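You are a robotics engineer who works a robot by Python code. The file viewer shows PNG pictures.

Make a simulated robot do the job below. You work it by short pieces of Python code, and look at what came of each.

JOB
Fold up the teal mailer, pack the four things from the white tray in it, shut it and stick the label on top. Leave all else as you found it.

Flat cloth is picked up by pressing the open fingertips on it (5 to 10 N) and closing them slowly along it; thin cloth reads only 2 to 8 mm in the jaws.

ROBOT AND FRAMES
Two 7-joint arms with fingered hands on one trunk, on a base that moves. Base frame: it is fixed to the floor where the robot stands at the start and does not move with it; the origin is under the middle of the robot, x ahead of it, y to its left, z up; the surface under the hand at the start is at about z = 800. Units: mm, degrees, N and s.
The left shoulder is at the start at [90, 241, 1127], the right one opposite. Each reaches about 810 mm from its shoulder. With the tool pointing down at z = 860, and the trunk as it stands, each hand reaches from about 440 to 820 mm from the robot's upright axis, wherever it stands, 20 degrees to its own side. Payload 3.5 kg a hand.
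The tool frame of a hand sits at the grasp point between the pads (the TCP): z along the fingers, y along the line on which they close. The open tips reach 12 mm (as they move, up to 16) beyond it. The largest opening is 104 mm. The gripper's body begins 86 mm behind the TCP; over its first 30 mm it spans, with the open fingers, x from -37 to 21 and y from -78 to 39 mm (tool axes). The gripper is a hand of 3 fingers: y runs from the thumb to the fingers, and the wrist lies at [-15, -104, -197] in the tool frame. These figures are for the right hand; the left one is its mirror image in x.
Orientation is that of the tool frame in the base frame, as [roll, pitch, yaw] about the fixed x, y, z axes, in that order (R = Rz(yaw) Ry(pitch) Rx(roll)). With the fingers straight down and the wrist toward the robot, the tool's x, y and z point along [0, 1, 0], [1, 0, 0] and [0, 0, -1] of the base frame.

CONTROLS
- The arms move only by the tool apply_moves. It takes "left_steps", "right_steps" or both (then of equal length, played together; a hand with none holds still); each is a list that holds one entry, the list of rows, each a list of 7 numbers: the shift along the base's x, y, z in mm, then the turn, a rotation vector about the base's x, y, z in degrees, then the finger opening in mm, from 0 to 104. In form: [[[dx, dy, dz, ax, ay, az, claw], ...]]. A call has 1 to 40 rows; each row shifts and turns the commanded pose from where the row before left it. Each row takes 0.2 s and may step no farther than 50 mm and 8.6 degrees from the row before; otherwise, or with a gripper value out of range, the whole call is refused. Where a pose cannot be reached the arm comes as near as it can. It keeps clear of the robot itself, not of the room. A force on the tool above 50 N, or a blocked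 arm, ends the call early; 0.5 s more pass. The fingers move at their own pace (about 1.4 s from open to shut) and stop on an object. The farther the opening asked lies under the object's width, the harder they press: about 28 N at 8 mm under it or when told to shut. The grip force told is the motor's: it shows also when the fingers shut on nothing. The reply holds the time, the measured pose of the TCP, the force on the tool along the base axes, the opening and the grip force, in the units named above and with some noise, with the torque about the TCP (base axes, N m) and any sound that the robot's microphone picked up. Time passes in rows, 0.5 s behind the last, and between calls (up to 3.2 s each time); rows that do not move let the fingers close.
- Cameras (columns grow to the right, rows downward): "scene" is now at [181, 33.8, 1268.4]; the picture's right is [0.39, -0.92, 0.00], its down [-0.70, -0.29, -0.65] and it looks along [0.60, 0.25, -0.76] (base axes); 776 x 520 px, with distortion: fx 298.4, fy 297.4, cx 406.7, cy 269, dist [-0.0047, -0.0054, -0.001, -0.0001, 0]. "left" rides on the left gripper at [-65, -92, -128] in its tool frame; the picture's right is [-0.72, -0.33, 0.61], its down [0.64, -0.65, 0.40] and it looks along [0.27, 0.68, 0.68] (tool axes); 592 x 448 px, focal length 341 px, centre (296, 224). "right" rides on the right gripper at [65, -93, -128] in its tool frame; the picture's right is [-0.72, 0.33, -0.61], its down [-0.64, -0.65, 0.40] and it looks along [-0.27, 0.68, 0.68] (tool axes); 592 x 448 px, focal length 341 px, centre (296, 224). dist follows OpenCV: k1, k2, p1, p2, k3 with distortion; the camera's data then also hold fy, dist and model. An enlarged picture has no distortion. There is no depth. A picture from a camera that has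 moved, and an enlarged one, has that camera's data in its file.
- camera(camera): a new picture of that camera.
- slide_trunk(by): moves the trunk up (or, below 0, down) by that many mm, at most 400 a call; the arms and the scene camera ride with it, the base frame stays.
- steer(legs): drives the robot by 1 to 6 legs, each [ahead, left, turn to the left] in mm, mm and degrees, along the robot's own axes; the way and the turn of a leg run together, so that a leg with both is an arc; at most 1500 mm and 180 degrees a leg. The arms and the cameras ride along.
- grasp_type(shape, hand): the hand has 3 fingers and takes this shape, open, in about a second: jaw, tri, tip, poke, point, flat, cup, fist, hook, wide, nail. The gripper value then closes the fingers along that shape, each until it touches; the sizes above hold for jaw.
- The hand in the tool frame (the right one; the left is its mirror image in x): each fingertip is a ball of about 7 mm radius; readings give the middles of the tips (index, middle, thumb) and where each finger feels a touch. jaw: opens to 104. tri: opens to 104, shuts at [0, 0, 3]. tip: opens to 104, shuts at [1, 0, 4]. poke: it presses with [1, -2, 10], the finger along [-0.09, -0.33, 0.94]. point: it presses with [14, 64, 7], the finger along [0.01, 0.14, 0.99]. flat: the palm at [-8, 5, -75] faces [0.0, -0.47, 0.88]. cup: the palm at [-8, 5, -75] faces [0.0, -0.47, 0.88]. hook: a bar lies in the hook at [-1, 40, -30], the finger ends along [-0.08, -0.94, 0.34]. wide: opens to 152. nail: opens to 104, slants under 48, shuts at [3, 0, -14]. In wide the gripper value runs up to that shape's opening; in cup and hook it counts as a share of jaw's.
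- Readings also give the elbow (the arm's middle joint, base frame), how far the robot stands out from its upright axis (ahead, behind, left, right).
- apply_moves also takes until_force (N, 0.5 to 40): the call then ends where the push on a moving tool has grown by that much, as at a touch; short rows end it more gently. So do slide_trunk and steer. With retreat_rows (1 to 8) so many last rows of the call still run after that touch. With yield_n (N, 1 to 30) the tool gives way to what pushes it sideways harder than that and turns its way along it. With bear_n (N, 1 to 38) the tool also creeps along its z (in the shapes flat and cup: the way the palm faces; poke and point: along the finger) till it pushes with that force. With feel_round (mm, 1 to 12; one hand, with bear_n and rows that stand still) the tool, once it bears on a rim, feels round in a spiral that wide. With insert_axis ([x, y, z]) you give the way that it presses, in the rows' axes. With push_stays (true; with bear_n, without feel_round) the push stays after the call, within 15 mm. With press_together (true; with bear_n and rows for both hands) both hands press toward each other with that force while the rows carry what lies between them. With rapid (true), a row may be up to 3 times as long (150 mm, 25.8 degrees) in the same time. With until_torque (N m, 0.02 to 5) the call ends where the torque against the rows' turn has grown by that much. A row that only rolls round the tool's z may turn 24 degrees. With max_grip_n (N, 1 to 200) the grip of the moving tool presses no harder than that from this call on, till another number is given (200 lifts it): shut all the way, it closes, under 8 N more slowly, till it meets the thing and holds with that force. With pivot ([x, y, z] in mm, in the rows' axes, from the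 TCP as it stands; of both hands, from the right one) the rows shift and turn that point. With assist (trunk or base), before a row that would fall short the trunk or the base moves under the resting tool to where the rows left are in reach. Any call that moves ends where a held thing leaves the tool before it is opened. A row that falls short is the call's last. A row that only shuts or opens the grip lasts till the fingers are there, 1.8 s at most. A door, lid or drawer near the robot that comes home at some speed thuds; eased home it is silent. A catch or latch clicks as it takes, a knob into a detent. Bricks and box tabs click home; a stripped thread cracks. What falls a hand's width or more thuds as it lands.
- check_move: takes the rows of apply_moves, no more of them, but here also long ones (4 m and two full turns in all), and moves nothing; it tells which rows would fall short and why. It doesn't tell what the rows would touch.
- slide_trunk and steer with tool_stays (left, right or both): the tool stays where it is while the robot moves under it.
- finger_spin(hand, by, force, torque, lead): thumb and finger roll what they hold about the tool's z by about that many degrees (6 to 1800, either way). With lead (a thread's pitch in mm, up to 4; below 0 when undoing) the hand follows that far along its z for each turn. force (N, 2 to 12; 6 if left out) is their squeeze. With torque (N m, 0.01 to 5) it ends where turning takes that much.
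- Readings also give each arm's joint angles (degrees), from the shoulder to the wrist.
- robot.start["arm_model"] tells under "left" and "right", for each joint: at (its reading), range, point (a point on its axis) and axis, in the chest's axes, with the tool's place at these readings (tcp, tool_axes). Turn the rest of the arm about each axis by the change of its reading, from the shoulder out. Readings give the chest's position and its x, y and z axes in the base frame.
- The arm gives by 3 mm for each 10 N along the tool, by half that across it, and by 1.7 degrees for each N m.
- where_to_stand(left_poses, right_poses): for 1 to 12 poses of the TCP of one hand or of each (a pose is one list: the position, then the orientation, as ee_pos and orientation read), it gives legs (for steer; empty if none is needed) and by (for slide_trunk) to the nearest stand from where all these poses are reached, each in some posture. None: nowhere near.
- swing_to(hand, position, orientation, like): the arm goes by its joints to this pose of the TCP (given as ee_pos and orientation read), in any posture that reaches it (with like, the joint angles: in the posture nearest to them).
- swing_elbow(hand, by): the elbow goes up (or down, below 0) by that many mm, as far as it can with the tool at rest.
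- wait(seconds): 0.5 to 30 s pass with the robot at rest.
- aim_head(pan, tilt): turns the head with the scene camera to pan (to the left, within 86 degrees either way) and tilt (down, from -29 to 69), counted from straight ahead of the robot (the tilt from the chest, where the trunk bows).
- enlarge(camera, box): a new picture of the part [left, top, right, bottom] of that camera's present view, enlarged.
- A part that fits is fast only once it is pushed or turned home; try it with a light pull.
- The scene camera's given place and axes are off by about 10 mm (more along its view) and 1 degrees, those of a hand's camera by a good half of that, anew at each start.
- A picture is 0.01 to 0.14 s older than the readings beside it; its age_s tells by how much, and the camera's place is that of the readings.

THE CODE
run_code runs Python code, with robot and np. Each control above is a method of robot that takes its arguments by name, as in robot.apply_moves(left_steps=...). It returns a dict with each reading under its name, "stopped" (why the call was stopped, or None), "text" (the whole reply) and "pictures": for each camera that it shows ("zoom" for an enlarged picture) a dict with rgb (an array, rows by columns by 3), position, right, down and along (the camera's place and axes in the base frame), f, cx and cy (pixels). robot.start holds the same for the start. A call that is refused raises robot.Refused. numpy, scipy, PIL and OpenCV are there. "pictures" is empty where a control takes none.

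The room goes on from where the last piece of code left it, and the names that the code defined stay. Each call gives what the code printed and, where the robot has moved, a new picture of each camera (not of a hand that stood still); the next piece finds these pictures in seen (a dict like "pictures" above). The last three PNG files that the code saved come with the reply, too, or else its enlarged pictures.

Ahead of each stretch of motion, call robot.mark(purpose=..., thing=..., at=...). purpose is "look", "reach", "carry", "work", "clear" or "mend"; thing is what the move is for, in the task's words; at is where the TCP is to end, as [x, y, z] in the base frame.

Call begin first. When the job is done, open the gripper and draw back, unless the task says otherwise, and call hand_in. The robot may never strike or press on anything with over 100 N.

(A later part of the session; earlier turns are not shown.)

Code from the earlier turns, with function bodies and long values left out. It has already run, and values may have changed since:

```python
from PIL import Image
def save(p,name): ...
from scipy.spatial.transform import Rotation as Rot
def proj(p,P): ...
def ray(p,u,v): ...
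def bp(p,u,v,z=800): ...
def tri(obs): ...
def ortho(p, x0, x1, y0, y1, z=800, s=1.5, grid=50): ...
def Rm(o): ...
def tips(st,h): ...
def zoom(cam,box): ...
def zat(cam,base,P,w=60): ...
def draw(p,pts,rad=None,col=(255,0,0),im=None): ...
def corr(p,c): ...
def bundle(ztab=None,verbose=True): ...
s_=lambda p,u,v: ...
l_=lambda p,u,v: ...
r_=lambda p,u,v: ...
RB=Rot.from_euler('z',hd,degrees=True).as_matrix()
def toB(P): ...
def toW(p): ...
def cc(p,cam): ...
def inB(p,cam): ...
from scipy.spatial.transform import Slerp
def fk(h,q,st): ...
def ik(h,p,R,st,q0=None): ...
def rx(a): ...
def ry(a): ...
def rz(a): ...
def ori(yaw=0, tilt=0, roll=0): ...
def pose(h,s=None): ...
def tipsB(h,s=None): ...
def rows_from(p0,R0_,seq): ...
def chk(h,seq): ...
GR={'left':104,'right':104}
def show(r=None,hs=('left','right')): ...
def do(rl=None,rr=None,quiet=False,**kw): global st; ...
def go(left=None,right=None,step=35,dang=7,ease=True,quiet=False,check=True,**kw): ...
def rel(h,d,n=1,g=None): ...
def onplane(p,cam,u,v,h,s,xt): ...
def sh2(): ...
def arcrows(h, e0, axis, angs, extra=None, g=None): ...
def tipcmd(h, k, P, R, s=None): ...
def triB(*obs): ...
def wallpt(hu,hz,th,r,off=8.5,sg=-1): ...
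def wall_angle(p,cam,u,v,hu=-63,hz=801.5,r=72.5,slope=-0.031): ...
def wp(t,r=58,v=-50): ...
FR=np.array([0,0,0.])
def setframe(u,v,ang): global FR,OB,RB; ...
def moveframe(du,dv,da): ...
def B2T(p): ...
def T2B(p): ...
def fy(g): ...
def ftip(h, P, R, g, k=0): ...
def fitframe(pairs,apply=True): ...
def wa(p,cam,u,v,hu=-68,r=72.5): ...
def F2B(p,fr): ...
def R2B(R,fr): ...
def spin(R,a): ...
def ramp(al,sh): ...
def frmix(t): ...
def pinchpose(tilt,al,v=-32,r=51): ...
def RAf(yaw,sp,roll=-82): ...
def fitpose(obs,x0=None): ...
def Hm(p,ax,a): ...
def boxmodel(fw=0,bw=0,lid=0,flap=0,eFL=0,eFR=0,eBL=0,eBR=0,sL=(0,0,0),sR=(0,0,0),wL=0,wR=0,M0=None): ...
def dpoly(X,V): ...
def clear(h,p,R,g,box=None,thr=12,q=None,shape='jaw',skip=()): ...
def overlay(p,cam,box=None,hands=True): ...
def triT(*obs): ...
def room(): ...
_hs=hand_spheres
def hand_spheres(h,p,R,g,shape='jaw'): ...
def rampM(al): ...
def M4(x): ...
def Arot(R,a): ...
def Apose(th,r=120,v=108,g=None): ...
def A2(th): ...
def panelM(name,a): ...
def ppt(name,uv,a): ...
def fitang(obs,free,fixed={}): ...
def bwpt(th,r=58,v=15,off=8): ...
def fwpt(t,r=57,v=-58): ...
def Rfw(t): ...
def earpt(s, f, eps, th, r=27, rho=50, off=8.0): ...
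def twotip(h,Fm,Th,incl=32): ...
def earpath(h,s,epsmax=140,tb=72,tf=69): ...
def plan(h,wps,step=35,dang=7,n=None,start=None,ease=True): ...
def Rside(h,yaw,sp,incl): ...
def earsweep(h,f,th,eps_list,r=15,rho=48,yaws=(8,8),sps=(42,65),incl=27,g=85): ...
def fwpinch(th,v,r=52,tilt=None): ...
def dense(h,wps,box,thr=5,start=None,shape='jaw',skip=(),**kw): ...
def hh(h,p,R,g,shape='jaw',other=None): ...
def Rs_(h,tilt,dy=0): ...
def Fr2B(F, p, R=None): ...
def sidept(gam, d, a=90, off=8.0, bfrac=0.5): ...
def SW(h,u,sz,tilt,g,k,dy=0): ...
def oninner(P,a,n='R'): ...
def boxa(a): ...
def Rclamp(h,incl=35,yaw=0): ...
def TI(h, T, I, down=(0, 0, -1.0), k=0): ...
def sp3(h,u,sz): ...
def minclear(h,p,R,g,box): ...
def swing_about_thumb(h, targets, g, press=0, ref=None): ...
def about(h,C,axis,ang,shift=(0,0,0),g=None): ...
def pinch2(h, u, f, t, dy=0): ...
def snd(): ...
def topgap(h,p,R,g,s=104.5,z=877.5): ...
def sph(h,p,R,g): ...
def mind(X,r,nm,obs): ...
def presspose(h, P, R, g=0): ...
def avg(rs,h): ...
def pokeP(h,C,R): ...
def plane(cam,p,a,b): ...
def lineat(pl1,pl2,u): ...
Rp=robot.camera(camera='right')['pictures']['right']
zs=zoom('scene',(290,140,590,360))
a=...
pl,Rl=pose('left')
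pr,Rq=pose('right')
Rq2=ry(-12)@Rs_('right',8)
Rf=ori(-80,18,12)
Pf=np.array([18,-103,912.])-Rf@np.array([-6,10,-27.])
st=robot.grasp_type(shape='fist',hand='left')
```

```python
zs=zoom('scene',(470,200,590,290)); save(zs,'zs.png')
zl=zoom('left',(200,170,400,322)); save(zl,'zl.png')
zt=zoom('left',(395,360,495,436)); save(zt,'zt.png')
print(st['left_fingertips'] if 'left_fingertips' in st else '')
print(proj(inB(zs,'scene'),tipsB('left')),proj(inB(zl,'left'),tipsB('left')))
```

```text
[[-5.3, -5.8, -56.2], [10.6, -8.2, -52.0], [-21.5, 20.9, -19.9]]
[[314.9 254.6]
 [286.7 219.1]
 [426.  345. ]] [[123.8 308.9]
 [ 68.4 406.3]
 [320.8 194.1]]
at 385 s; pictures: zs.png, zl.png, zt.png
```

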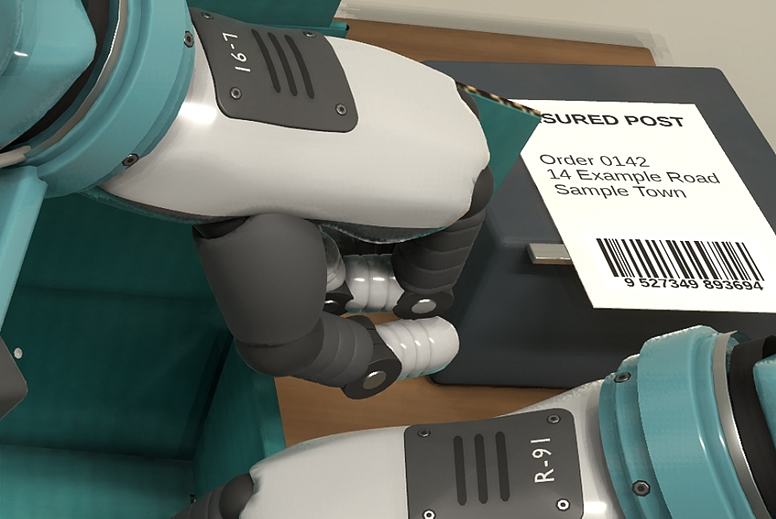

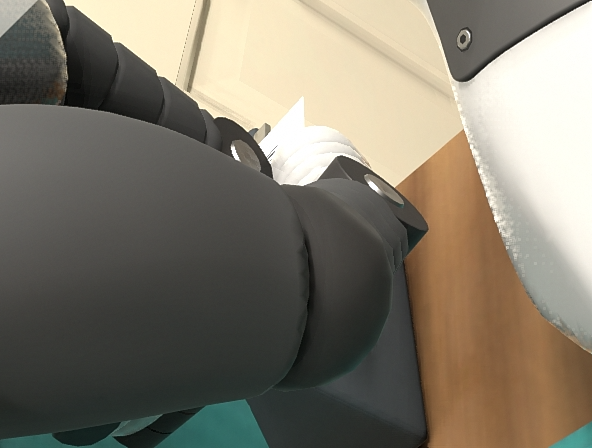

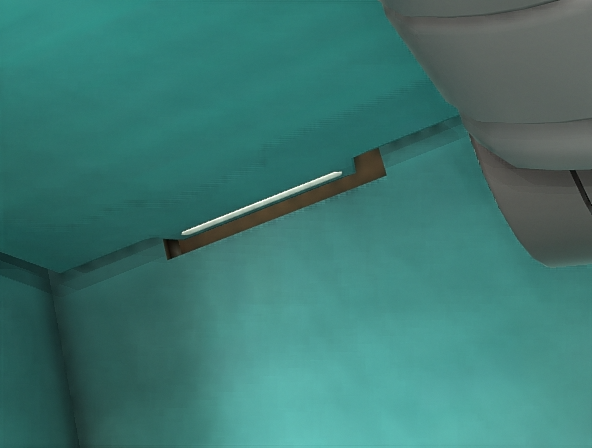

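```python
pl,Rl=pose('left')
for n,o in (('IPdisc',(('scene',zs,373,380),('left',zl,385,190))),('MCP',(('scene',zs,278,338),('left',zl,325,290))),('tip',(('scene',zs,432,343),('left',zl,322,180))),('idxPIP',(('scene',zs,424,307),('left',zl,245,155)))):
    X,e=triB(*o); print(n,X,e,(Rl.T@(X-pl)).round(1))
Rp=seen['right']; Lp=seen['left']
zs2=zoom('scene',(290,140,590,360)); save(zs2,'zs.png')
za=zoom('right',(200,225,280,285)); zb=zoom('right',(330,350,410,410)); zc=zoom('right',(440,335,520,395)); zd=zoom('right',(325,160,405,220))
im=np.vstack([np.hstack([za['rgb'],zb['rgb']]),np.hstack([zc['rgb'],zd['rgb']])]); Image.fromarray(im.astype('uint8')).save('m.png')
```

```text
IPdisc [ -24.8 -113.   938.7] [0.2, 0.2] [-35.3   0.8 -34. ]
MCP [-29.1 -83.4 953.5] [1.8, 1.8] [-29.4 -23.  -56.6]
tip [  -6.1 -133.2  936.1] [0.6, 0.6] [-22.8  22.  -21.5]
idxPIP [  -9.1 -125.3  952.2] [0.4, 0.4] [-20.6  19.1 -39.3]
at 385 s; pictures: zs.png, m.png
```

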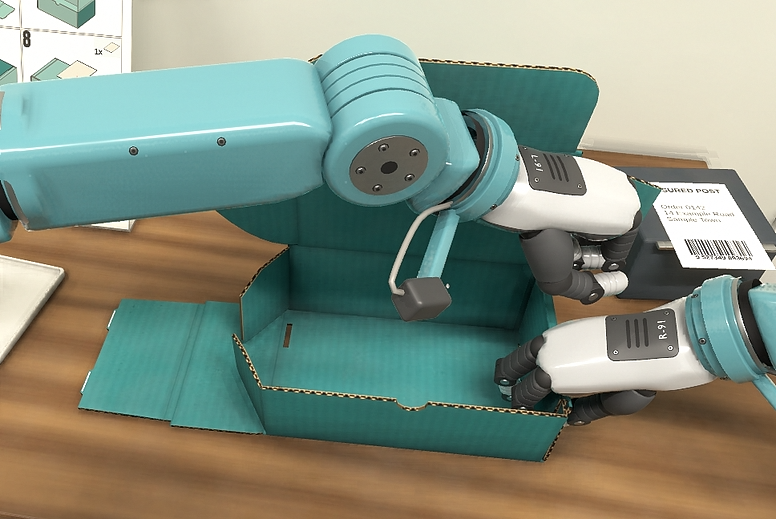

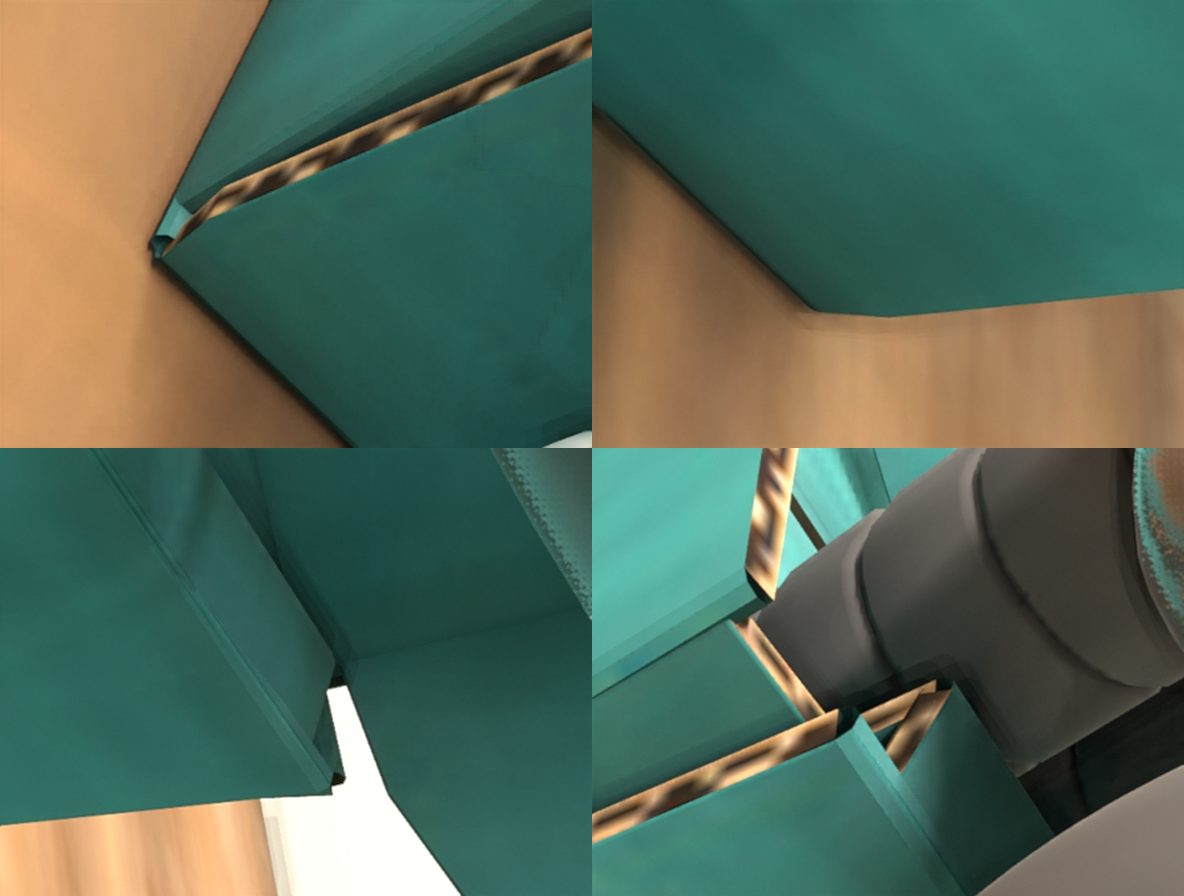

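```python
a=fitang([('base',(-68,-108.3),('right',za,155,252)),('sideR',(68,-182),('right',zc,332,335)),('stripR',(64,-188),('right',zc,335,215)),('stripR',(-64,-188),('right',zd,353,238)),('sideR',(-68,-182),('right',zd,256,268)),('base',(64,-108.3),('right',zb,222,310)),
 ('back',(140,-106),('right',zc,338,333)),('front',(-140,-106),('right',zd,170,140)),
 ('base',(-68,-106),('scene',zs2,543,461)),('front',(-140,106),('scene',zs2,261,387)),('base',(-68,106),('scene',zs2,266,434)),('innerL',(-60.5,260),('scene',zs2,79,408)),('innerL',(60.5,260),('scene',zs2,122,300)),('lid',(269,-98),('scene',zs2,582,152))],dict(yaw=0,du=0,dv=0,sR=90,fw=81,bw=85,tR=55,lid=14))
moveframe(a['du'],a['dv'],a['yaw']); A0=a
_hs0=_hs
def _hs(h,p,R,g,shape='jaw'):
    if shape!='fist': return _hs0(h,p,R,g,shape)
    out=[s for s in _hs0(h,p,R,0,'jaw') if s[0][:3] in('pal','cam')]; sx=1 if h=='right' else -1
    ch={'idx':[((8,-4,-40),8.5),((11,19,-38),9.5),((6,30,-78),11)],'mid':[((-11,-8,-36),8.5),((-11,20,-32),9.5),((-15,30,-82),11)],'thumb':[((22,21,-20),7.5),((26,0,-32),10),((22,-23,-56),13),((5,-35,-80),19)]}
    for n,c in ch.items():
        for i in range(len(c)-1):
            for s_1 in (0,.33,.66,1):
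                q=(np.array(c[i][0],float)*(1-s_1)+np.array(c[i+1][0],float)*s_1)*[sx,1,1]
                out.append((n+str(i+round(s_1)),np.array(p)+R@q,c[i][1]*(1-s_1)+c[i+1][1]*s_1))
    return out
def fistP(h,C,R): return np.array(C,float)-R@np.array([24*(1 if h=='right' else -1),11,-26.])
bx=boxa(dict(fw=a['fw'],bw=a['bw'],sR=a['sR'],tR=a['tR'],iR=269-a['sR']-a['tR'],lid=a['lid'],eFL=65,eBL=60,wL=11))
for yaw,tilt,roll in [(-80,30,12),(-80,28,6),(-70,30,8),(-75,26,10),(-85,28,12)]:
  for u in (5,12):
    R=ori(yaw,tilt,roll); P=fistP('left',(u,-102.5,884),R)
    rows=plan('left',[(P,R,0)]); t=robot.check_move(left_steps=[rows])['text']
    d=R@np.array([4,21,12.]); 
    c={k:v for k,v in clear('left',P,R,0,bx,16,shape='fist').items() if not (k[:4] in('side','stri','inne') and 'thumb' in k)}
    print(yaw,tilt,roll,u,'slope',round(np.degrees(np.arcsin((d[2]+2.5)/24.5))),d.round(0),hh('left',P,R,0,'fist'),c,t[:22])
```

```text
{'yaw': -0.4, 'du': 0.3, 'dv': -3.1, 'sR': 90.7, 'fw': 84.0, 'bw': 85.3, 'tR': 56.2, 'lid': 14.3} res [1.3 1.6 0.5 0.9 0.5 1.8 1.8 1.9 1.4 0.8 0.7 0.4 0.5 0.9]
frame [-35.6 -20.5   3. ]
-80 30 12 5 slope 8 [ 10. -22.   1.] (10, 'thumb2', 'mid2') {'eBR:thumb0': 15, 'stripR:idx1': 11, 'stripR:mid1': 12, 'innerR:idx1': 11, 'innerR:mid1': 12} every row is in reach

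-80 30 12 12 slope 8 [ 10. -22.   1.] (16, 'thumb2', 'mid2') {'lid:mid2': 13, 'lid:palm0': 14, 'eBR:thumb0': 12, 'wingR:mid1': 14, 'stripR:idx1': 11, 'stripR:mid1': 12, 'innerR:idx1': 11, 'innerR:mid1': 12} every row is in reach

-80 28 6 5 slope 5 [  9. -23.  -0.] (13, 'thumb2', 'mid2') {'lid:mid2': 14, 'lid:palm3': 9, 'flap:palm3': 11, 'wingL:palm4': 16, 'eBR:thumb0': 15, 'sideR:idx1': 15, 'sideR:mid1': 13, 'stripR:idx1': 10, 'stripR:mid1': 8, 'innerR:idx1': 10, 'innerR:mid1': 8} every row is in reach

-80 28 6 12 slope 5 [  9. -23.  -0.] (19, 'thumb2', 'mid2') {'lid:mid2': 7, 'lid:palm3': 2, 'flap:palm3': 5, 'wingL:palm4': 9, 'eBR:thumb0': 12, 'wingR:mid2': 10, 'wingR:palm0': 15, 'sideR:idx1': 15, 'sideR:mid1': 13, 'stripR:idx1': 10, 'stripR:mid1': 8, 'innerR:idx1': 10, 'innerR:mid1': 8} every row is in reach

-70 30 8 5 slope 7 [ 13. -20.   1.] (7, 'thumb2', 'mid2') {'eBR:thumb0': 15, 'stripR:idx1': 11, 'stripR:mid1': 11, 'innerR:idx1': 11, 'innerR:mid1': 11} every row is in reach

-70 30 8 12 slope 7 [ 13. -20.   1.] (13, 'thumb2', 'mid2') {'lid:mid2': 13, 'lid:palm0': 15, 'eBR:thumb0': 12, 'wingR:mid1': 15, 'stripR:idx1': 11, 'stripR:mid1': 11, 'innerR:idx1': 11, 'innerR:mid1': 11} every row is in reach

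-75 26 10 5 slope 4 [ 12. -21.  -1.] (9, 'thumb2', 'mid3') {'eBR:thumb0': 15, 'sideR:idx1': 16, 'sideR:mid1': 16, 'stripR:idx1': 11, 'stripR:mid1': 11, 'innerR:idx1': 11, 'innerR:mid1': 11} every row is in reach

-75 26 10 12 slope 4 [ 12. -21.  -1.] (16, 'thumb2', 'mid2') {'lid:mid2': 12, 'lid:palm0': 13, 'eBR:thumb0': 12, 'wingR:mid1': 14, 'sideR:idx1': 16, 'sideR:mid1': 16, 'stripR:idx1': 11, 'stripR:mid1': 11, 'innerR:idx1': 11, 'innerR:mid1': 11} every row is in reach

-85 28 12 5 slope 6 [  8. -23.   0.] (13, 'thumb2', 'mid2') {'lid:palm3': 11, 'flap:palm3': 13, 'eBR:thumb0': 15, 'sideR:idx1': 16, 'sideR:mid1': 15, 'stripR:idx1': 11, 'stripR:mid1': 11, 'innerR:idx1': 11, 'innerR:mid1': 11} every row is in reach

-85 28 12 12 slope 6 [  8. -23.   0.] (19, 'thumb2', 'mid2') {'lid:mid2': 11, 'lid:palm3': 4, 'flap:palm3': 6, 'wingL:palm4': 11, 'eBR:thumb0': 12, 'wingR:mid1': 13, 'sideR:idx1': 16, 'sideR:mid1': 15, 'stripR:idx1': 11, 'stripR:mid1': 11, 'innerR:idx1': 11, 'innerR:mid1': 11} every row is in reach
at 385 s; pictures: scene
```

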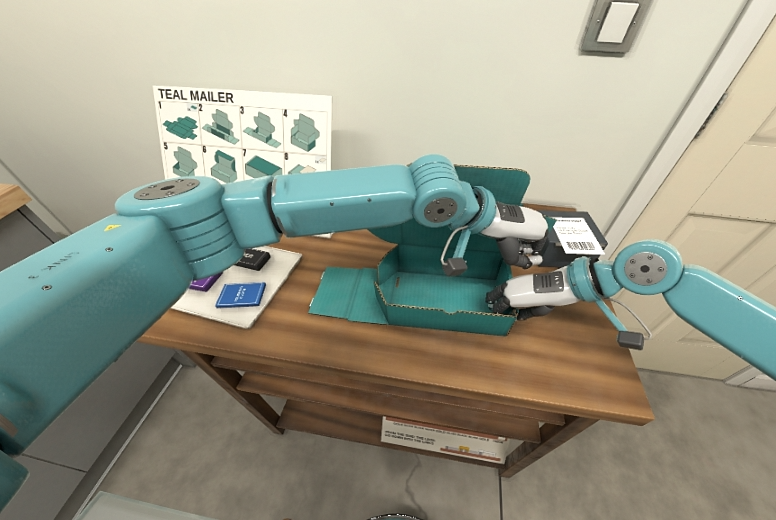

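```python
Rf=ori(-80,28,12); Pf=fistP('left',(9,-104.5,893),Rf)
robot.mark(purpose='work',thing='teal mailer: press the right inner wall top down',at=[float(x) for x in toW(Pf+[0,0,-9])])
go(left=[(Pf+[0,0,14],Rf,0),(Pf,Rf,0)],step=20,dang=6)
do(rel('left',(0,0,-21),7),None,until_force=14); snd(); show(st,['right'])
zd=zoom('right',(400,270,540,376)); save(zd,'z1.png'); z=zoom('left',(370,330,500,428)); save(z,'z2.png')
```

```text
left tcp [  37.6 -100.9  869.7] z [0.29, -0.42, -0.86] y [0.16, -0.87, 0.48] F [-0.1  1.   0.3] w 0.0 g 0.0 tips [[15.0, -72.6, 915.6], [29.7, -68.1, 917.3], [15.1, -113.0, 891.8]]
  > left_touch: [-, -, [-21.2, 2.5, -14.9]]
  > right_touch: [[6.3, 5.4, 3.5], [-12.8, 5.8, 3.9], [1.2, -4.6, 4.2]]
  > left joints allow a turn about the tool's z of: [0.0, 0.0]
STOPPED: stopped in row 7 (left hand): the force on the tool changed by as much as was asked; the commanded pose now lies on the row's line, as far along as the tool got
left tcp [  37.1 -100.1  868.3] z [0.28, -0.43, -0.86] y [0.16, -0.86, 0.48] F [-2.2  0.5  7.6] w 0.0 g 0.0 tips [[15.2, -72.3, 915.3], [29.6, -67.0, 915.7], [16.3, -112.2, 890.4]]
  > left_touch: [-, -, [-19.9, 2.8, -14.0]]
  > right_touch: [[5.4, 6.3, 2.1], [-11.8, 5.0, 3.8], [1.5, -4.7, 4.1]]
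  > left joints allow a turn about the tool's z of: [0.0, 0.0]
  > stopped in row 7 (left hand): the force on the tool changed by as much as was asked; the commanded pose now lies on the row's line, as far along as the tool got
SOUND: []
STOPPED: stopped in row 7 (left hand): the force on the tool changed by as much as was asked; the commanded pose now lies on the row's line, as far along as the tool got
right tcp [ -39.4 -105.9  822.2] z [0.22, 0.13, -0.97] y [0.04, 0.99, 0.14] F [-1.2  0.7 -1.1] w 8.1 g 0.5 tips [[-44.2, -92.5, 818.6], [-27.3, -93.1, 822.5], [-39.7, -117.7, 817.9]]
  > left_touch: [-, -, [-19.9, 2.8, -14.0]]
  > right_touch: [[5.4, 6.3, 2.1], [-11.8, 5.0, 3.8], [1.5, -4.7, 4.1]]
  > left joints allow a turn about the tool's z of: [0.0, 0.0]
  > stopped in row 7 (left hand): the force on the tool changed by as much as was asked; the commanded pose now lies on the row's line, as far along as the tool got
at 388 s; pictures: scene, left, z1.png, z2.png
```

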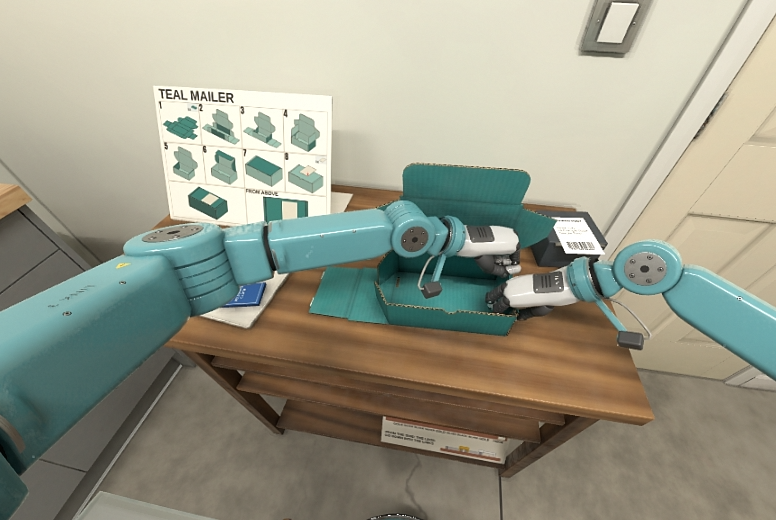

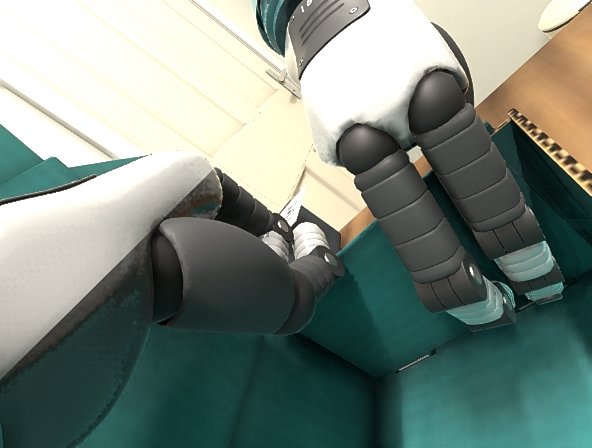

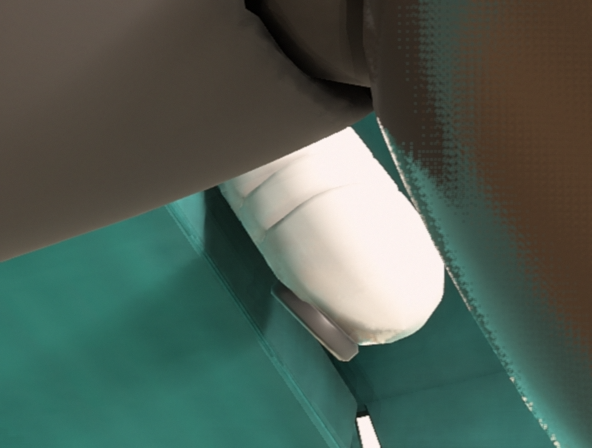

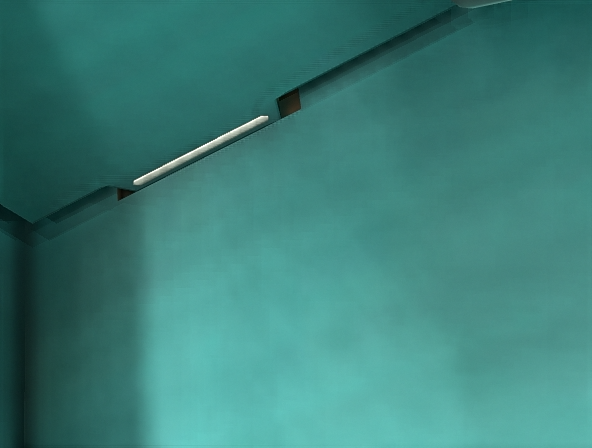

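```python
do(rel('left',(0,0,-21),7),None,until_force=22); snd(); show(st,['right'])
zd=zoom('right',(400,270,540,376)); save(zd,'z1.png'); z=zoom('left',(370,330,500,428)); save(z,'z2.png')
```

```text
STOPPED: stopped in row 7 (left hand): the force on the tool changed by as much as was asked; the commanded pose now lies on the row's line, as far along as the tool got
left tcp [  35.6 -101.9  869.8] z [0.27, -0.44, -0.86] y [0.16, -0.86, 0.49] F [-0.3 -0.1 14.2] w 0.0 g 0.0 tips [[14.1, -73.4, 916.6], [28.5, -68.1, 916.8], [15.5, -112.7, 887.8]]
  > left_touch: [-, -, [-19.7, 1.0, -12.1]]
  > right_touch: [-, [-12.1, 6.1, 2.3], -]
  > left joints allow a turn about the tool's z of: [0.0, 0.0]
  > heard: click, click
  > stopped in row 7 (left hand): the force on the tool changed by as much as was asked; the commanded pose now lies on the row's line, as far along as the tool got
SOUND: ['heard: click, click']
STOPPED: stopped in row 7 (left hand): the force on the tool changed by as much as was asked; the commanded pose now lies on the row's line, as far along as the tool got
right tcp [ -40.5 -107.1  820.9] z [0.22, 0.13, -0.97] y [0.04, 0.99, 0.14] F [-0.1 -0.   0.6] w 10.5 g 0.0 tips [[-44.5, -95.9, 817.0], [-29.0, -95.7, 821.3], [-40.6, -120.1, 815.9]]
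  > left_touch: [-, -, [-19.7, 1.0, -12.1]]
  > right_touch: [-, [-12.1, 6.1, 2.3], -]
  > left joints allow a turn about the tool's z of: [0.0, 0.0]
  > heard: click, click
  > stopped in row 7 (left hand): the force on the tool changed by as much as was asked; the commanded pose now lies on the row's line, as far along as the tool got
at 391 s; pictures: scene, z1.png, z2.png
```

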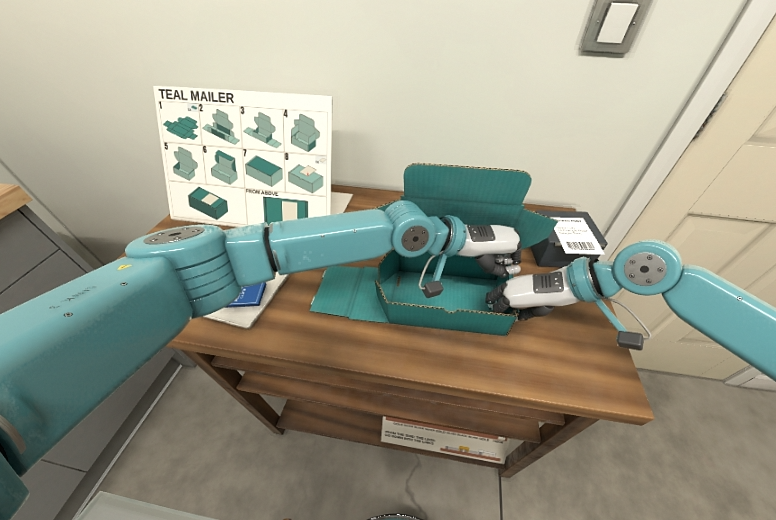

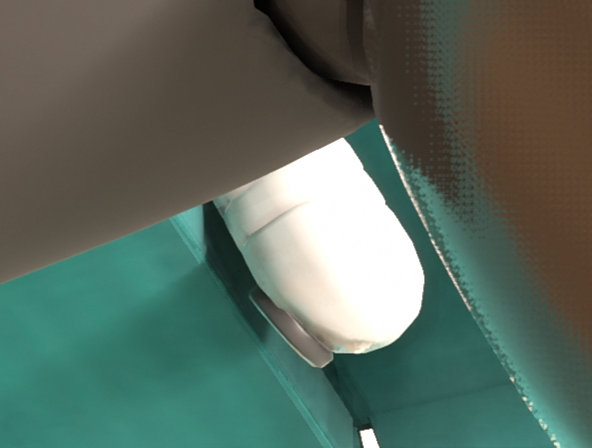

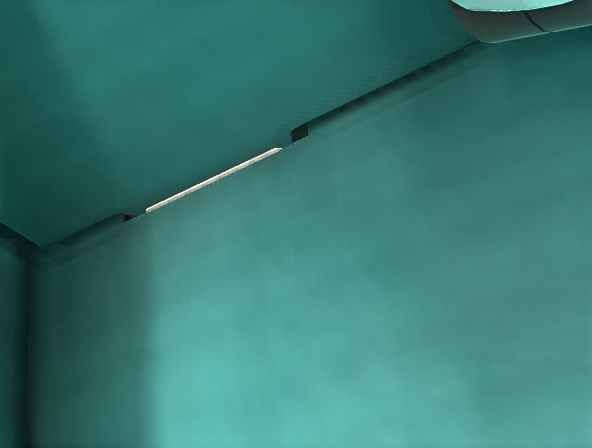

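```python
zs=zoom('scene',(300,225,440,335)); save(zs,'zs.png')
print({k:v.round(0).tolist() for k,v in room().items()})
```

```text
{'card': [[158.0, 281.0, 800.0], [179.0, 697.0, 800.0], [323.0, 690.0, 1065.0], [301.0, 272.0, 1065.0]], 'cardside': [[158.0, 281.0, 800.0], [265.0, 275.0, 1000.0], [310.0, 273.0, 800.0]], 'table': [[-188.0, -315.0, 799.0], [353.0, -343.0, 799.0], [405.0, 650.0, 799.0], [-136.0, 679.0, 799.0]], 'prTop': [[114.0, -195.0, 876.0], [122.0, -310.0, 876.0], [227.0, -303.0, 876.0], [219.0, -186.0, 876.0]], 'prL': [[114.0, -195.0, 800.0], [114.0, -195.0, 876.0], [219.0, -186.0, 876.0], [219.0, -186.0, 800.0]], 'prF': [[114.0, -195.0, 800.0], [122.0, -310.0, 800.0], [122.0, -310.0, 876.0], [114.0, -195.0, 876.0]], 'label': [[84.0, -220.0, 877.0], [89.0, -295.0, 877.0], [200.0, -285.0, 877.0], [196.0, -210.0, 877.0]], 'wall': [[358.0, -399.0, 700.0], [416.0, 700.0, 700.0], [416.0, 700.0, 1500.0], [358.0, -399.0, 1500.0]], 'tray': [[-61.0, 647.0, 822.0], [-108.0, 354.0, 822.0], [88.0, 323.0, 822.0], [135.0, 616.0, 822.0]]}
at 391 s; pictures: zs.png
```

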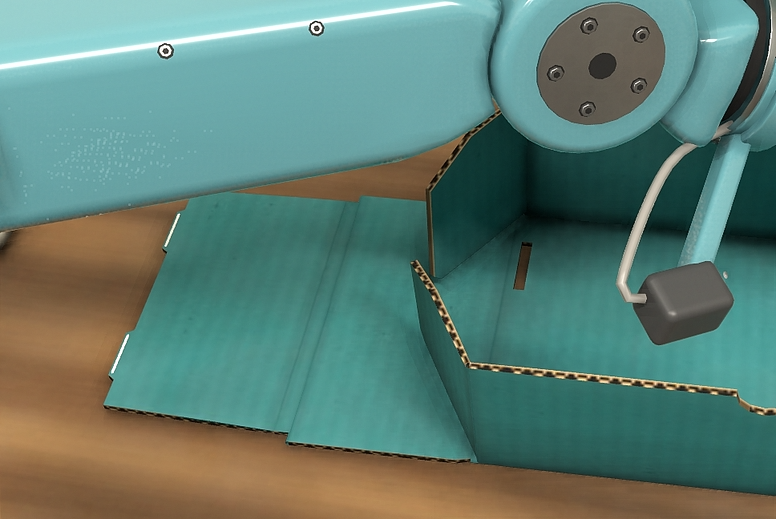

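```python
a=fitang([('eFL',(-121,167),('scene',zs,414,262)),('eBL',(121,167),('scene',zs,429,190)),('eBL',(70,167),('scene',zs,434,277)),('front',(-140,106),('scene',zs,470,365)),('base',(-68,106),('scene',zs,476,462)),('innerL',(-60.5,260),('scene',zs,105,407)),('sideL',(-68,182),('scene',zs,288,443))],dict(yaw=0,du=0,dv=0,eFL=65,eBL=60,fw=84),dict(bw=85))
def spread(e,rho=42,zt=838,tilt=7):
    T=earpt(1,-1,e,84.5,r=36,rho=rho,off=9); F=earpt(1,1,e,85.5,r=46,rho=rho,off=9)
    L=(F[0]-T[0])/np.cos(np.radians(tilt)); g=float(np.clip(L-15.2,0,104)); R=ori(0,tilt)
    P=ftip('left',(T[0],T[1]+np.interp(e,[60,90,150],[4,-2,-3]),zt),R,g,2); return (P,R,g)
def bxs(e1,e2,**k):
    d=dict(fw=84.5,bw=85.5,sR=90,tR=88,iR=92,lid=14,eFL=e1,eBL=e2,wL=11); d.update(k); return boxa(d)
for e in (55,70,90,110,130,150,168):
    P,R,g=spread(e); print(e,P,round(g),clear('left',P,R,g,bxs(e,e),6))
```

```text
{'yaw': -0.2, 'du': 3.3, 'dv': -0.5, 'eFL': 59.5, 'eBL': 57.2, 'fw': 84.3} res [1.7 0.5 1.2 0.3 1.2 0.6 0.9]
55 [  0.  141.1 845.9] 70 {'eFL:thumb1': 3, 'eBL:idx1': -4}
70 [  0.  130.4 845. ] 56 {'eFL:thumb1': 2, 'eBL:idx1': -4}
90 [  0.  112.6 844.4] 45 {'eFL:thumb1': -4, 'eBL:idx1': -8}
110 [  0.   97.4 844.3] 44 {'eFL:thumb1': -9, 'eBL:idx1': -9, 'eBL:mid1': 6}
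130 [  0.   82.8 844.9] 53 {'eFL:thumb1': -10, 'eBL:idx1': -8, 'eBL:mid1': 2}
150 [  0.   70.7 846. ] 71 {'eFL:thumb1': -6, 'eBL:idx0': -4, 'eBL:mid1': 0}
168 [  0.   63.4 847.4] 94 {'eFL:thumb0': 0, 'eBL:idx0': -1, 'eBL:mid1': 0}
at 391 s; pictures: none, as the robot has not moved
```

```python
pl,Rl=pose('left'); pr,Rq=pose('right'); Rq2=ry(-12)@Rs_('right',4)
WL=[(pl+[-3,6,35],Rl,0),((12,-20,935),ori(-62,20,10),0),((0,90,945),ori(-25,10,4),0),((0,160,925),ori(0,7,0),0)]
WR=[(pr+[0,0.5,1],Rq,22),(pr+[4,0.5,10],Rq,24),((-10,-106,857),Rq2,24),((-10,-106,858),Rq2,12)]
bx=bxs(59,57)
def chk(h,W,bx,thr=12,shape='jaw',n=4,skip=()):
    p0,R0_=pose(h); g0=GR[h]; out={}
    for i,(p,R,g) in enumerate(W):
        sl=Slerp([0,1],Rot.from_matrix([R0_,R]))
        for t in np.arange(1,n+1)/n:
            for k,v in clear(h,p0*(1-t)+np.array(p)*t,sl(t).as_matrix(),g0*(1-t)+g*t,bx,thr,shape=shape,skip=skip).items():
                if k not in out or v<out[k][0]: out[k]=(v,round(i+t,2))
        p0,R0_,g0=np.array(p,float),R,g
    return out
print(chk('left',WL,bx,shape='fist',skip=('sideR','stripR','innerR','eBR'))); print(chk('right',WR,bx,skip=('sideR','stripR','innerR','eBR','eFR')))
rl=plan('left',WL,35,7); rr=plan('right',WR,35,7,n=len(rl)); print(len(rl)); print(robot.check_move(left_steps=[rl],right_steps=[rr])['text'][:300])
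print(np.cumsum(np.array(rl)[:,:3]@RB,0).round(0)[:6].tolist(),np.cumsum(np.array(rr)[:,:3]@RB,0).round(0)[:8].tolist())
```

```text
{'lid:mid2': (12, np.float64(1.0))}
{'table:idx0': (12, np.float64(0.25)), 'table:thumb0': (10, np.float64(0.25)), 'base:idx0': (9, np.float64(0.25)), 'base:thumb0': (11, np.float64(0.25)), 'front:idx3': (8, np.float64(0.25)), 'front:idx2': (9, np.float64(0.75))}
16
every row is in reach
left fingertips at the last pose, as now bent (base frame): [[581.0, 364.0, 973.0], [582.0, 379.0, 973.0], [602.0, 347.0, 933.0]]
right fingertips at the last pose, as now bent (base frame): [[539.0, 117.0, 854.0], [555.0, 115.0, 857.0], [541.0, 92.0, 854.0]]
[[-1.0, 2.0, 23.0], [-4.0, 8.0, 38.0], [-9.0, 22.0, 49.0], [-15.0, 46.0, 57.0], [-22.0, 73.0, 64.0], [-26.0, 95.0, 67.0]] [[0.0, 0.0, 0.0], [0.0, 0.0, 0.0], [0.0, 0.0, 0.0], [0.0, 0.0, 0.0], [0.0, 0.0, 1.0], [1.0, 0.0, 3.0], [6.0, 1.0, 12.0], [13.0, 1.0, 21.0]]
at 391 s; pictures: scene
```

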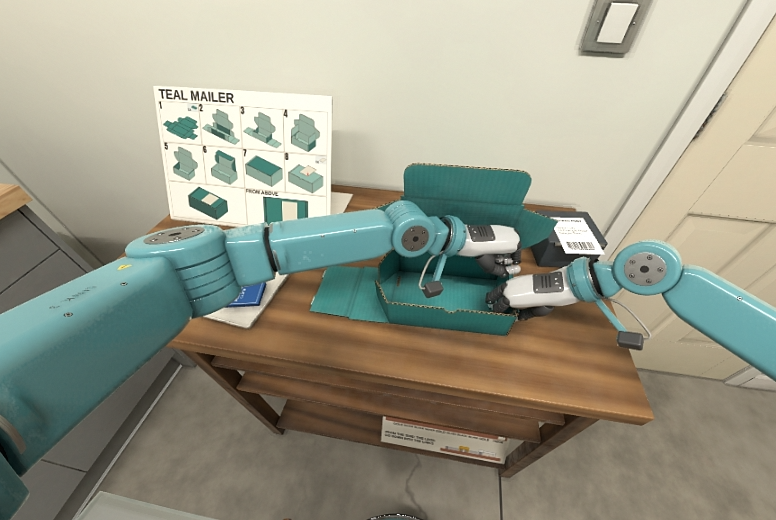

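```python
robot.mark(purpose='reach',thing='teal mailer: left ears',at=[float(x) for x in toW(np.array([0,160,925.]))])
rl=plan('left',WL,35,7,start=(pl+[0,0,-8],Rl)); WR[-1]=(WR[-1][0],Rq2,0); rr=plan('right',WR,35,7,n=len(rl))
do(rl,rr,max_grip_n=14); snd()
st=robot.grasp_type(shape='jaw',hand='left'); GR['left']=104; show()
zs=zoom('scene',(290,140,590,360)); save(zs,'zs.png')
```

```text
left tcp [  2.6 162.6 924.2] z [0.1, 0.02, -0.99] y [0.99, -0.01, 0.1] F [-0.2  0.4  0.1] w 0.0 g 0.1 tips [[-8.4, 156.5, 981.7], [-10.1, 171.7, 980.4], [17.9, 142.4, 944.4]]
right tcp [  -6.7 -104.1  857.6] z [0.21, 0.07, -0.98] y [-0.01, 1.0, 0.07] F [0.2 0.1 1.5] w 8.1 g 13.5 tips [[-12.4, -94.9, 854.1], [4.5, -94.1, 858.0], [-6.3, -115.0, 854.8]]
  > right_touch: [[6.2, 4.5, 2.3], [-11.1, 3.8, 2.8], [0.5, -4.7, 3.2]]
  > left joints allow a turn about the tool's z of: [230.0, -100.0]
  > right joints allow a turn about the tool's z of: [130.0, -140.0]
SOUND: []
left tcp [  2.6 162.7 924.4] z [0.1, 0.02, -0.99] y [0.99, -0.02, 0.1] F [-1.5  0.3 -0.1] w 95.1 g 0.1 tips [[56.9, 155.3, 925.8], [54.3, 173.3, 925.2], [-50.1, 160.5, 914.6]]
right tcp [  -6.8 -104.   857.7] z [0.21, 0.07, -0.98] y [-0.01, 1.0, 0.07] F [ 0.4  0.3 -0.1] w 7.1 g 14.5 tips [[-12.1, -95.1, 852.7], [4.5, -94.0, 858.1], [-7.8, -114.6, 854.4]]
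  > right_touch: [[6.1, 5.1, 2.3], [-10.6, 4.4, 3.4], [-0.2, -4.9, 3.0]]
at 395 s; pictures: scene, right, left, zs.png
```

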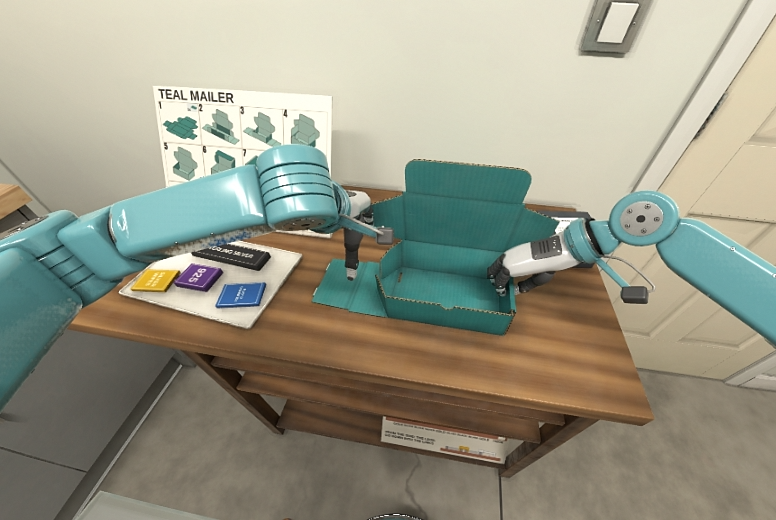

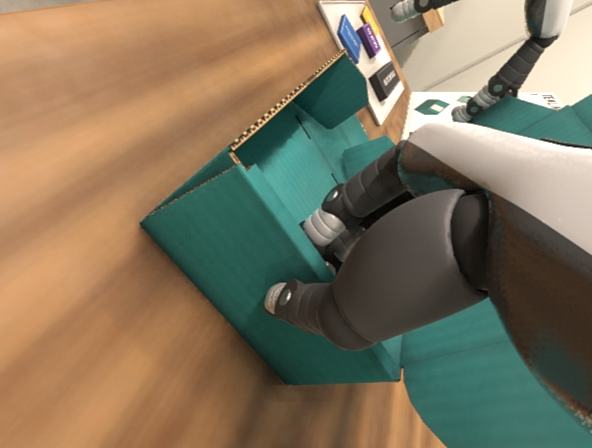

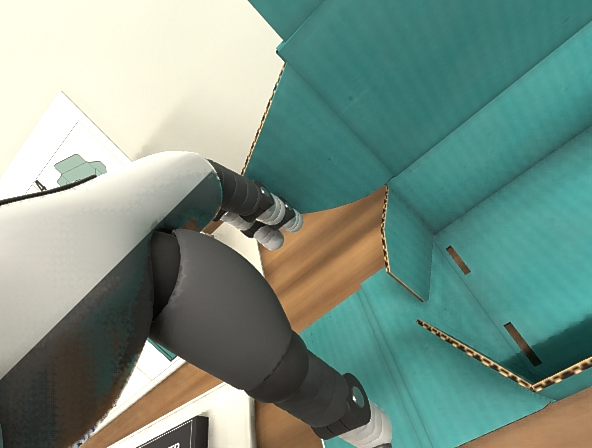

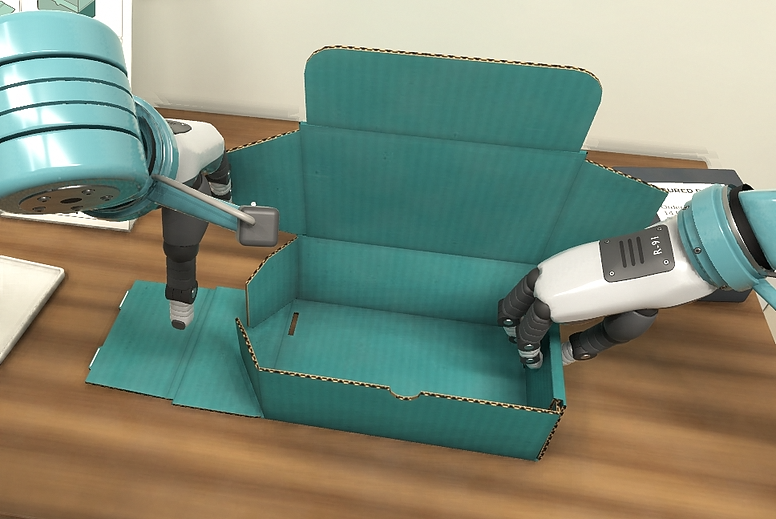

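```python
Lp=seen['left']; Rp=seen['right']
a=fitang([('base',(-68,-106),('scene',zs,537,459)),('front',(-140,106),('scene',zs,260,370)),('base',(-68,106),('scene',zs,264,418)),('innerL',(-60.5,260),('scene',zs,86,382)),('innerL',(60.5,260),('scene',zs,137,281)),('lid',(269,-98),('scene',zs,585,151)),('lid',(269,98),('scene',zs,301,123)),
 ('eFL',(-121,167),('scene',zs,237,319)),('eFL',(-121,167),('left',Lp,418,321)),('eBL',(121,167),('left',Lp,387,270)),('eBL',(70,167),('left',Lp,425,301)),('back',(140,106),('left',Lp,387,183)),('front',(-140,106),('left',Lp,533,389)),('base',(-68,-108.3),('right',Rp,140,223)),('base',(64,-108.3),('right',Rp,285,383)),('wingL',(239,162),('left',Lp,243,178))],
 dict(yaw=-3,du=5,dv=0,fw=84,bw=85,lid=14,eFL=60,eBL=57,wL=10))
ZT=zoom('scene',(105,225,315,345)); save(ZT,'zt.png'); ZTr=zoom('right',(310,0,430,130)); save(ZTr,'ztr.png'); FRT=FR.copy()
```

```text
{'yaw': -4.0, 'du': 8.1, 'dv': -0.5, 'fw': 84.9, 'bw': 83.1, 'lid': 17.8, 'eFL': 59.1, 'eBL': 55.8, 'wL': 3.2} res [1.7 1.4 0.8 0.7 1.3 2.8 2.  1.3 3.1 0.4 0.4 0.4 0.9 2.1 1.1 3.3]
at 395 s; pictures: zt.png, ztr.png
```

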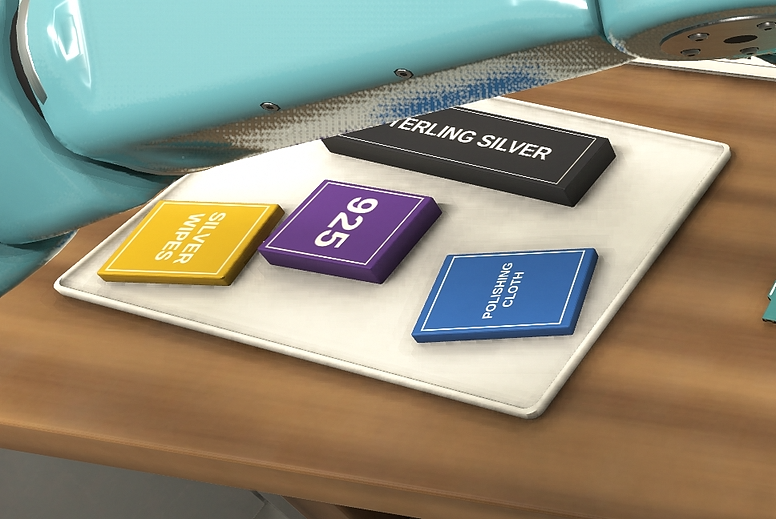

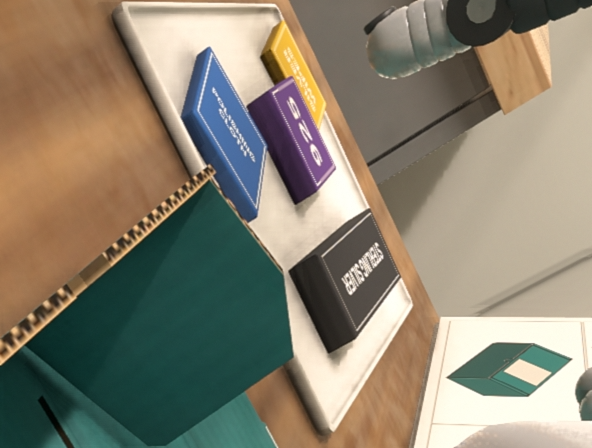

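```python
moveframe(a['du'],a['dv'],a['yaw'])
pl,Rl=pose('left'); Re=ori(0,7,0)
bx=bxs(59,56,fw=85,bw=84,lid=17,wL=5)
WL=[(pl+[-8,0,-4],Rl,76),((-3,160,885),Re,54),((-1,156,846),Re,50)]
print(chk('left',WL,bx,thr=8))
robot.mark(purpose='reach',thing='teal mailer: left ears',at=[float(x) for x in toW(np.array([-1,156,846.]))])
go(left=WL,step=30)
zs=zoom('scene',(290,140,590,360)); save(zs,'zs.png')
```

```text
frame [-27.5 -20.6  -1. ]
{'eBL:idx0': (6, np.float64(2.75)), 'eBL:idx1': (6, np.float64(3.0))}
left tcp [ -1.  154.8 846.9] z [0.12, 0.0, -0.99] y [0.99, 0.0, 0.12] F [ 1.4 -0.4 -1.1] w 49.6 g 0.1 tips [[31.5, 149.5, 847.1], [31.4, 166.9, 847.1], [-33.0, 154.9, 840.3]]
  > right_touch: [[5.8, 6.0, 3.3], [-11.7, 3.8, 3.4], [0.1, -4.5, 3.3]]
  > left joints allow a turn about the tool's z of: [220.0, -110.0]
at 398 s; pictures: scene, left, zs.png
```

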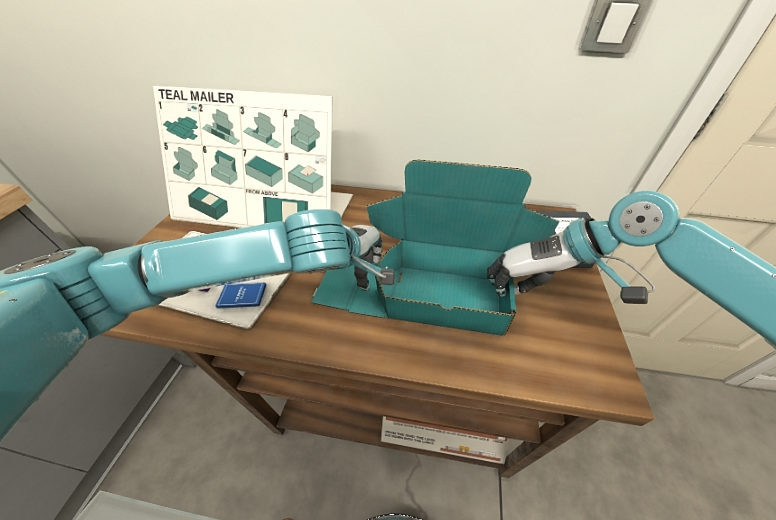

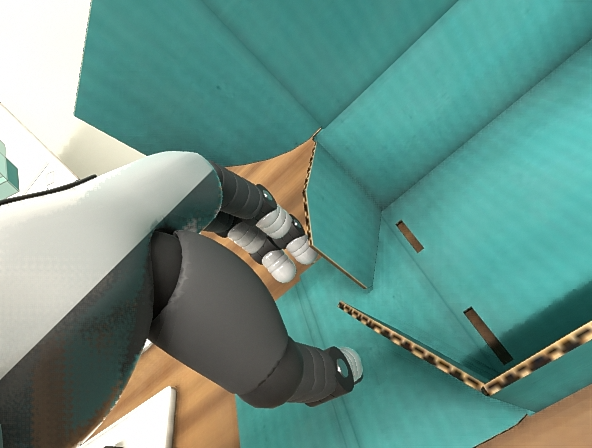

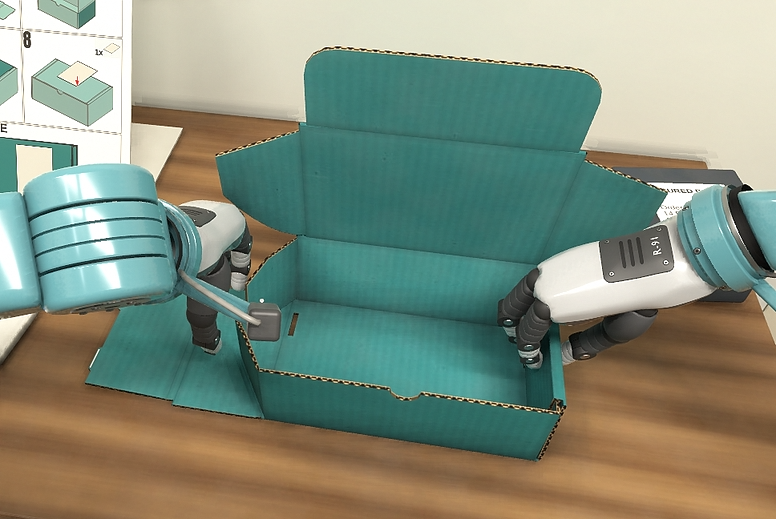

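```python
robot.mark(purpose='work',thing='teal mailer: fold both left ears in',at=[float(x) for x in toW(np.array([0,62,845.]))])
W=[((0,144,845),44),((0,132,844),44),((0,120,844),44),((0,108,843),44),((0,96,843),44),((0,85,843),44),((0,77,843),50),((0,71,844),58),((0,67,844),66),((0,64,845),74),((0,62,845),82),((0,61,845),88),((0,61,845),88)]
p0,R0_=pose('left'); rows=rows_from(p0,R0_,[(np.array(p,float),Re,g) for p,g in W])
do(rows,None,until_force=12); snd(); show(st,['right'])
zs=zoom('scene',(290,140,590,360)); save(zs,'zs.png')
```

```text
left tcp [ -1.   61.2 844.1] z [0.13, 0.0, -0.99] y [0.99, 0.0, 0.13] F [-0.7  1.2 -0.1] w 90.7 g 11.0 tips [[50.1, 55.6, 845.5], [50.1, 73.1, 846.8], [-50.9, 61.2, 834.5]]
  > left_touch: [-, [9.5, 68.1, -8.8], [-3.1, -58.7, 2.2]]
  > right_touch: [[5.2, 3.8, 3.0], [-10.7, 2.7, 2.5], [-1.0, -5.6, 3.4]]
  > left joints allow a turn about the tool's z of: [180.0, -120.0]
SOUND: []
right tcp [  -7.7 -104.5  857.7] z [0.2, 0.08, -0.98] y [-0.08, 0.99, 0.07] F [ 0.2 -0.4  0. ] w 7.1 g 14.2 tips [[-12.9, -95.5, 853.2], [3.0, -95.6, 857.8], [-5.3, -114.3, 855.1]]
  > left_touch: [-, [9.5, 68.1, -8.8], [-3.1, -58.7, 2.2]]
  > right_touch: [[5.2, 3.8, 3.0], [-10.7, 2.7, 2.5], [-1.0, -5.6, 3.4]]
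  > left joints allow a turn about the tool's z of: [180.0, -120.0]
at 403 s; pictures: scene, left, zs.png
```

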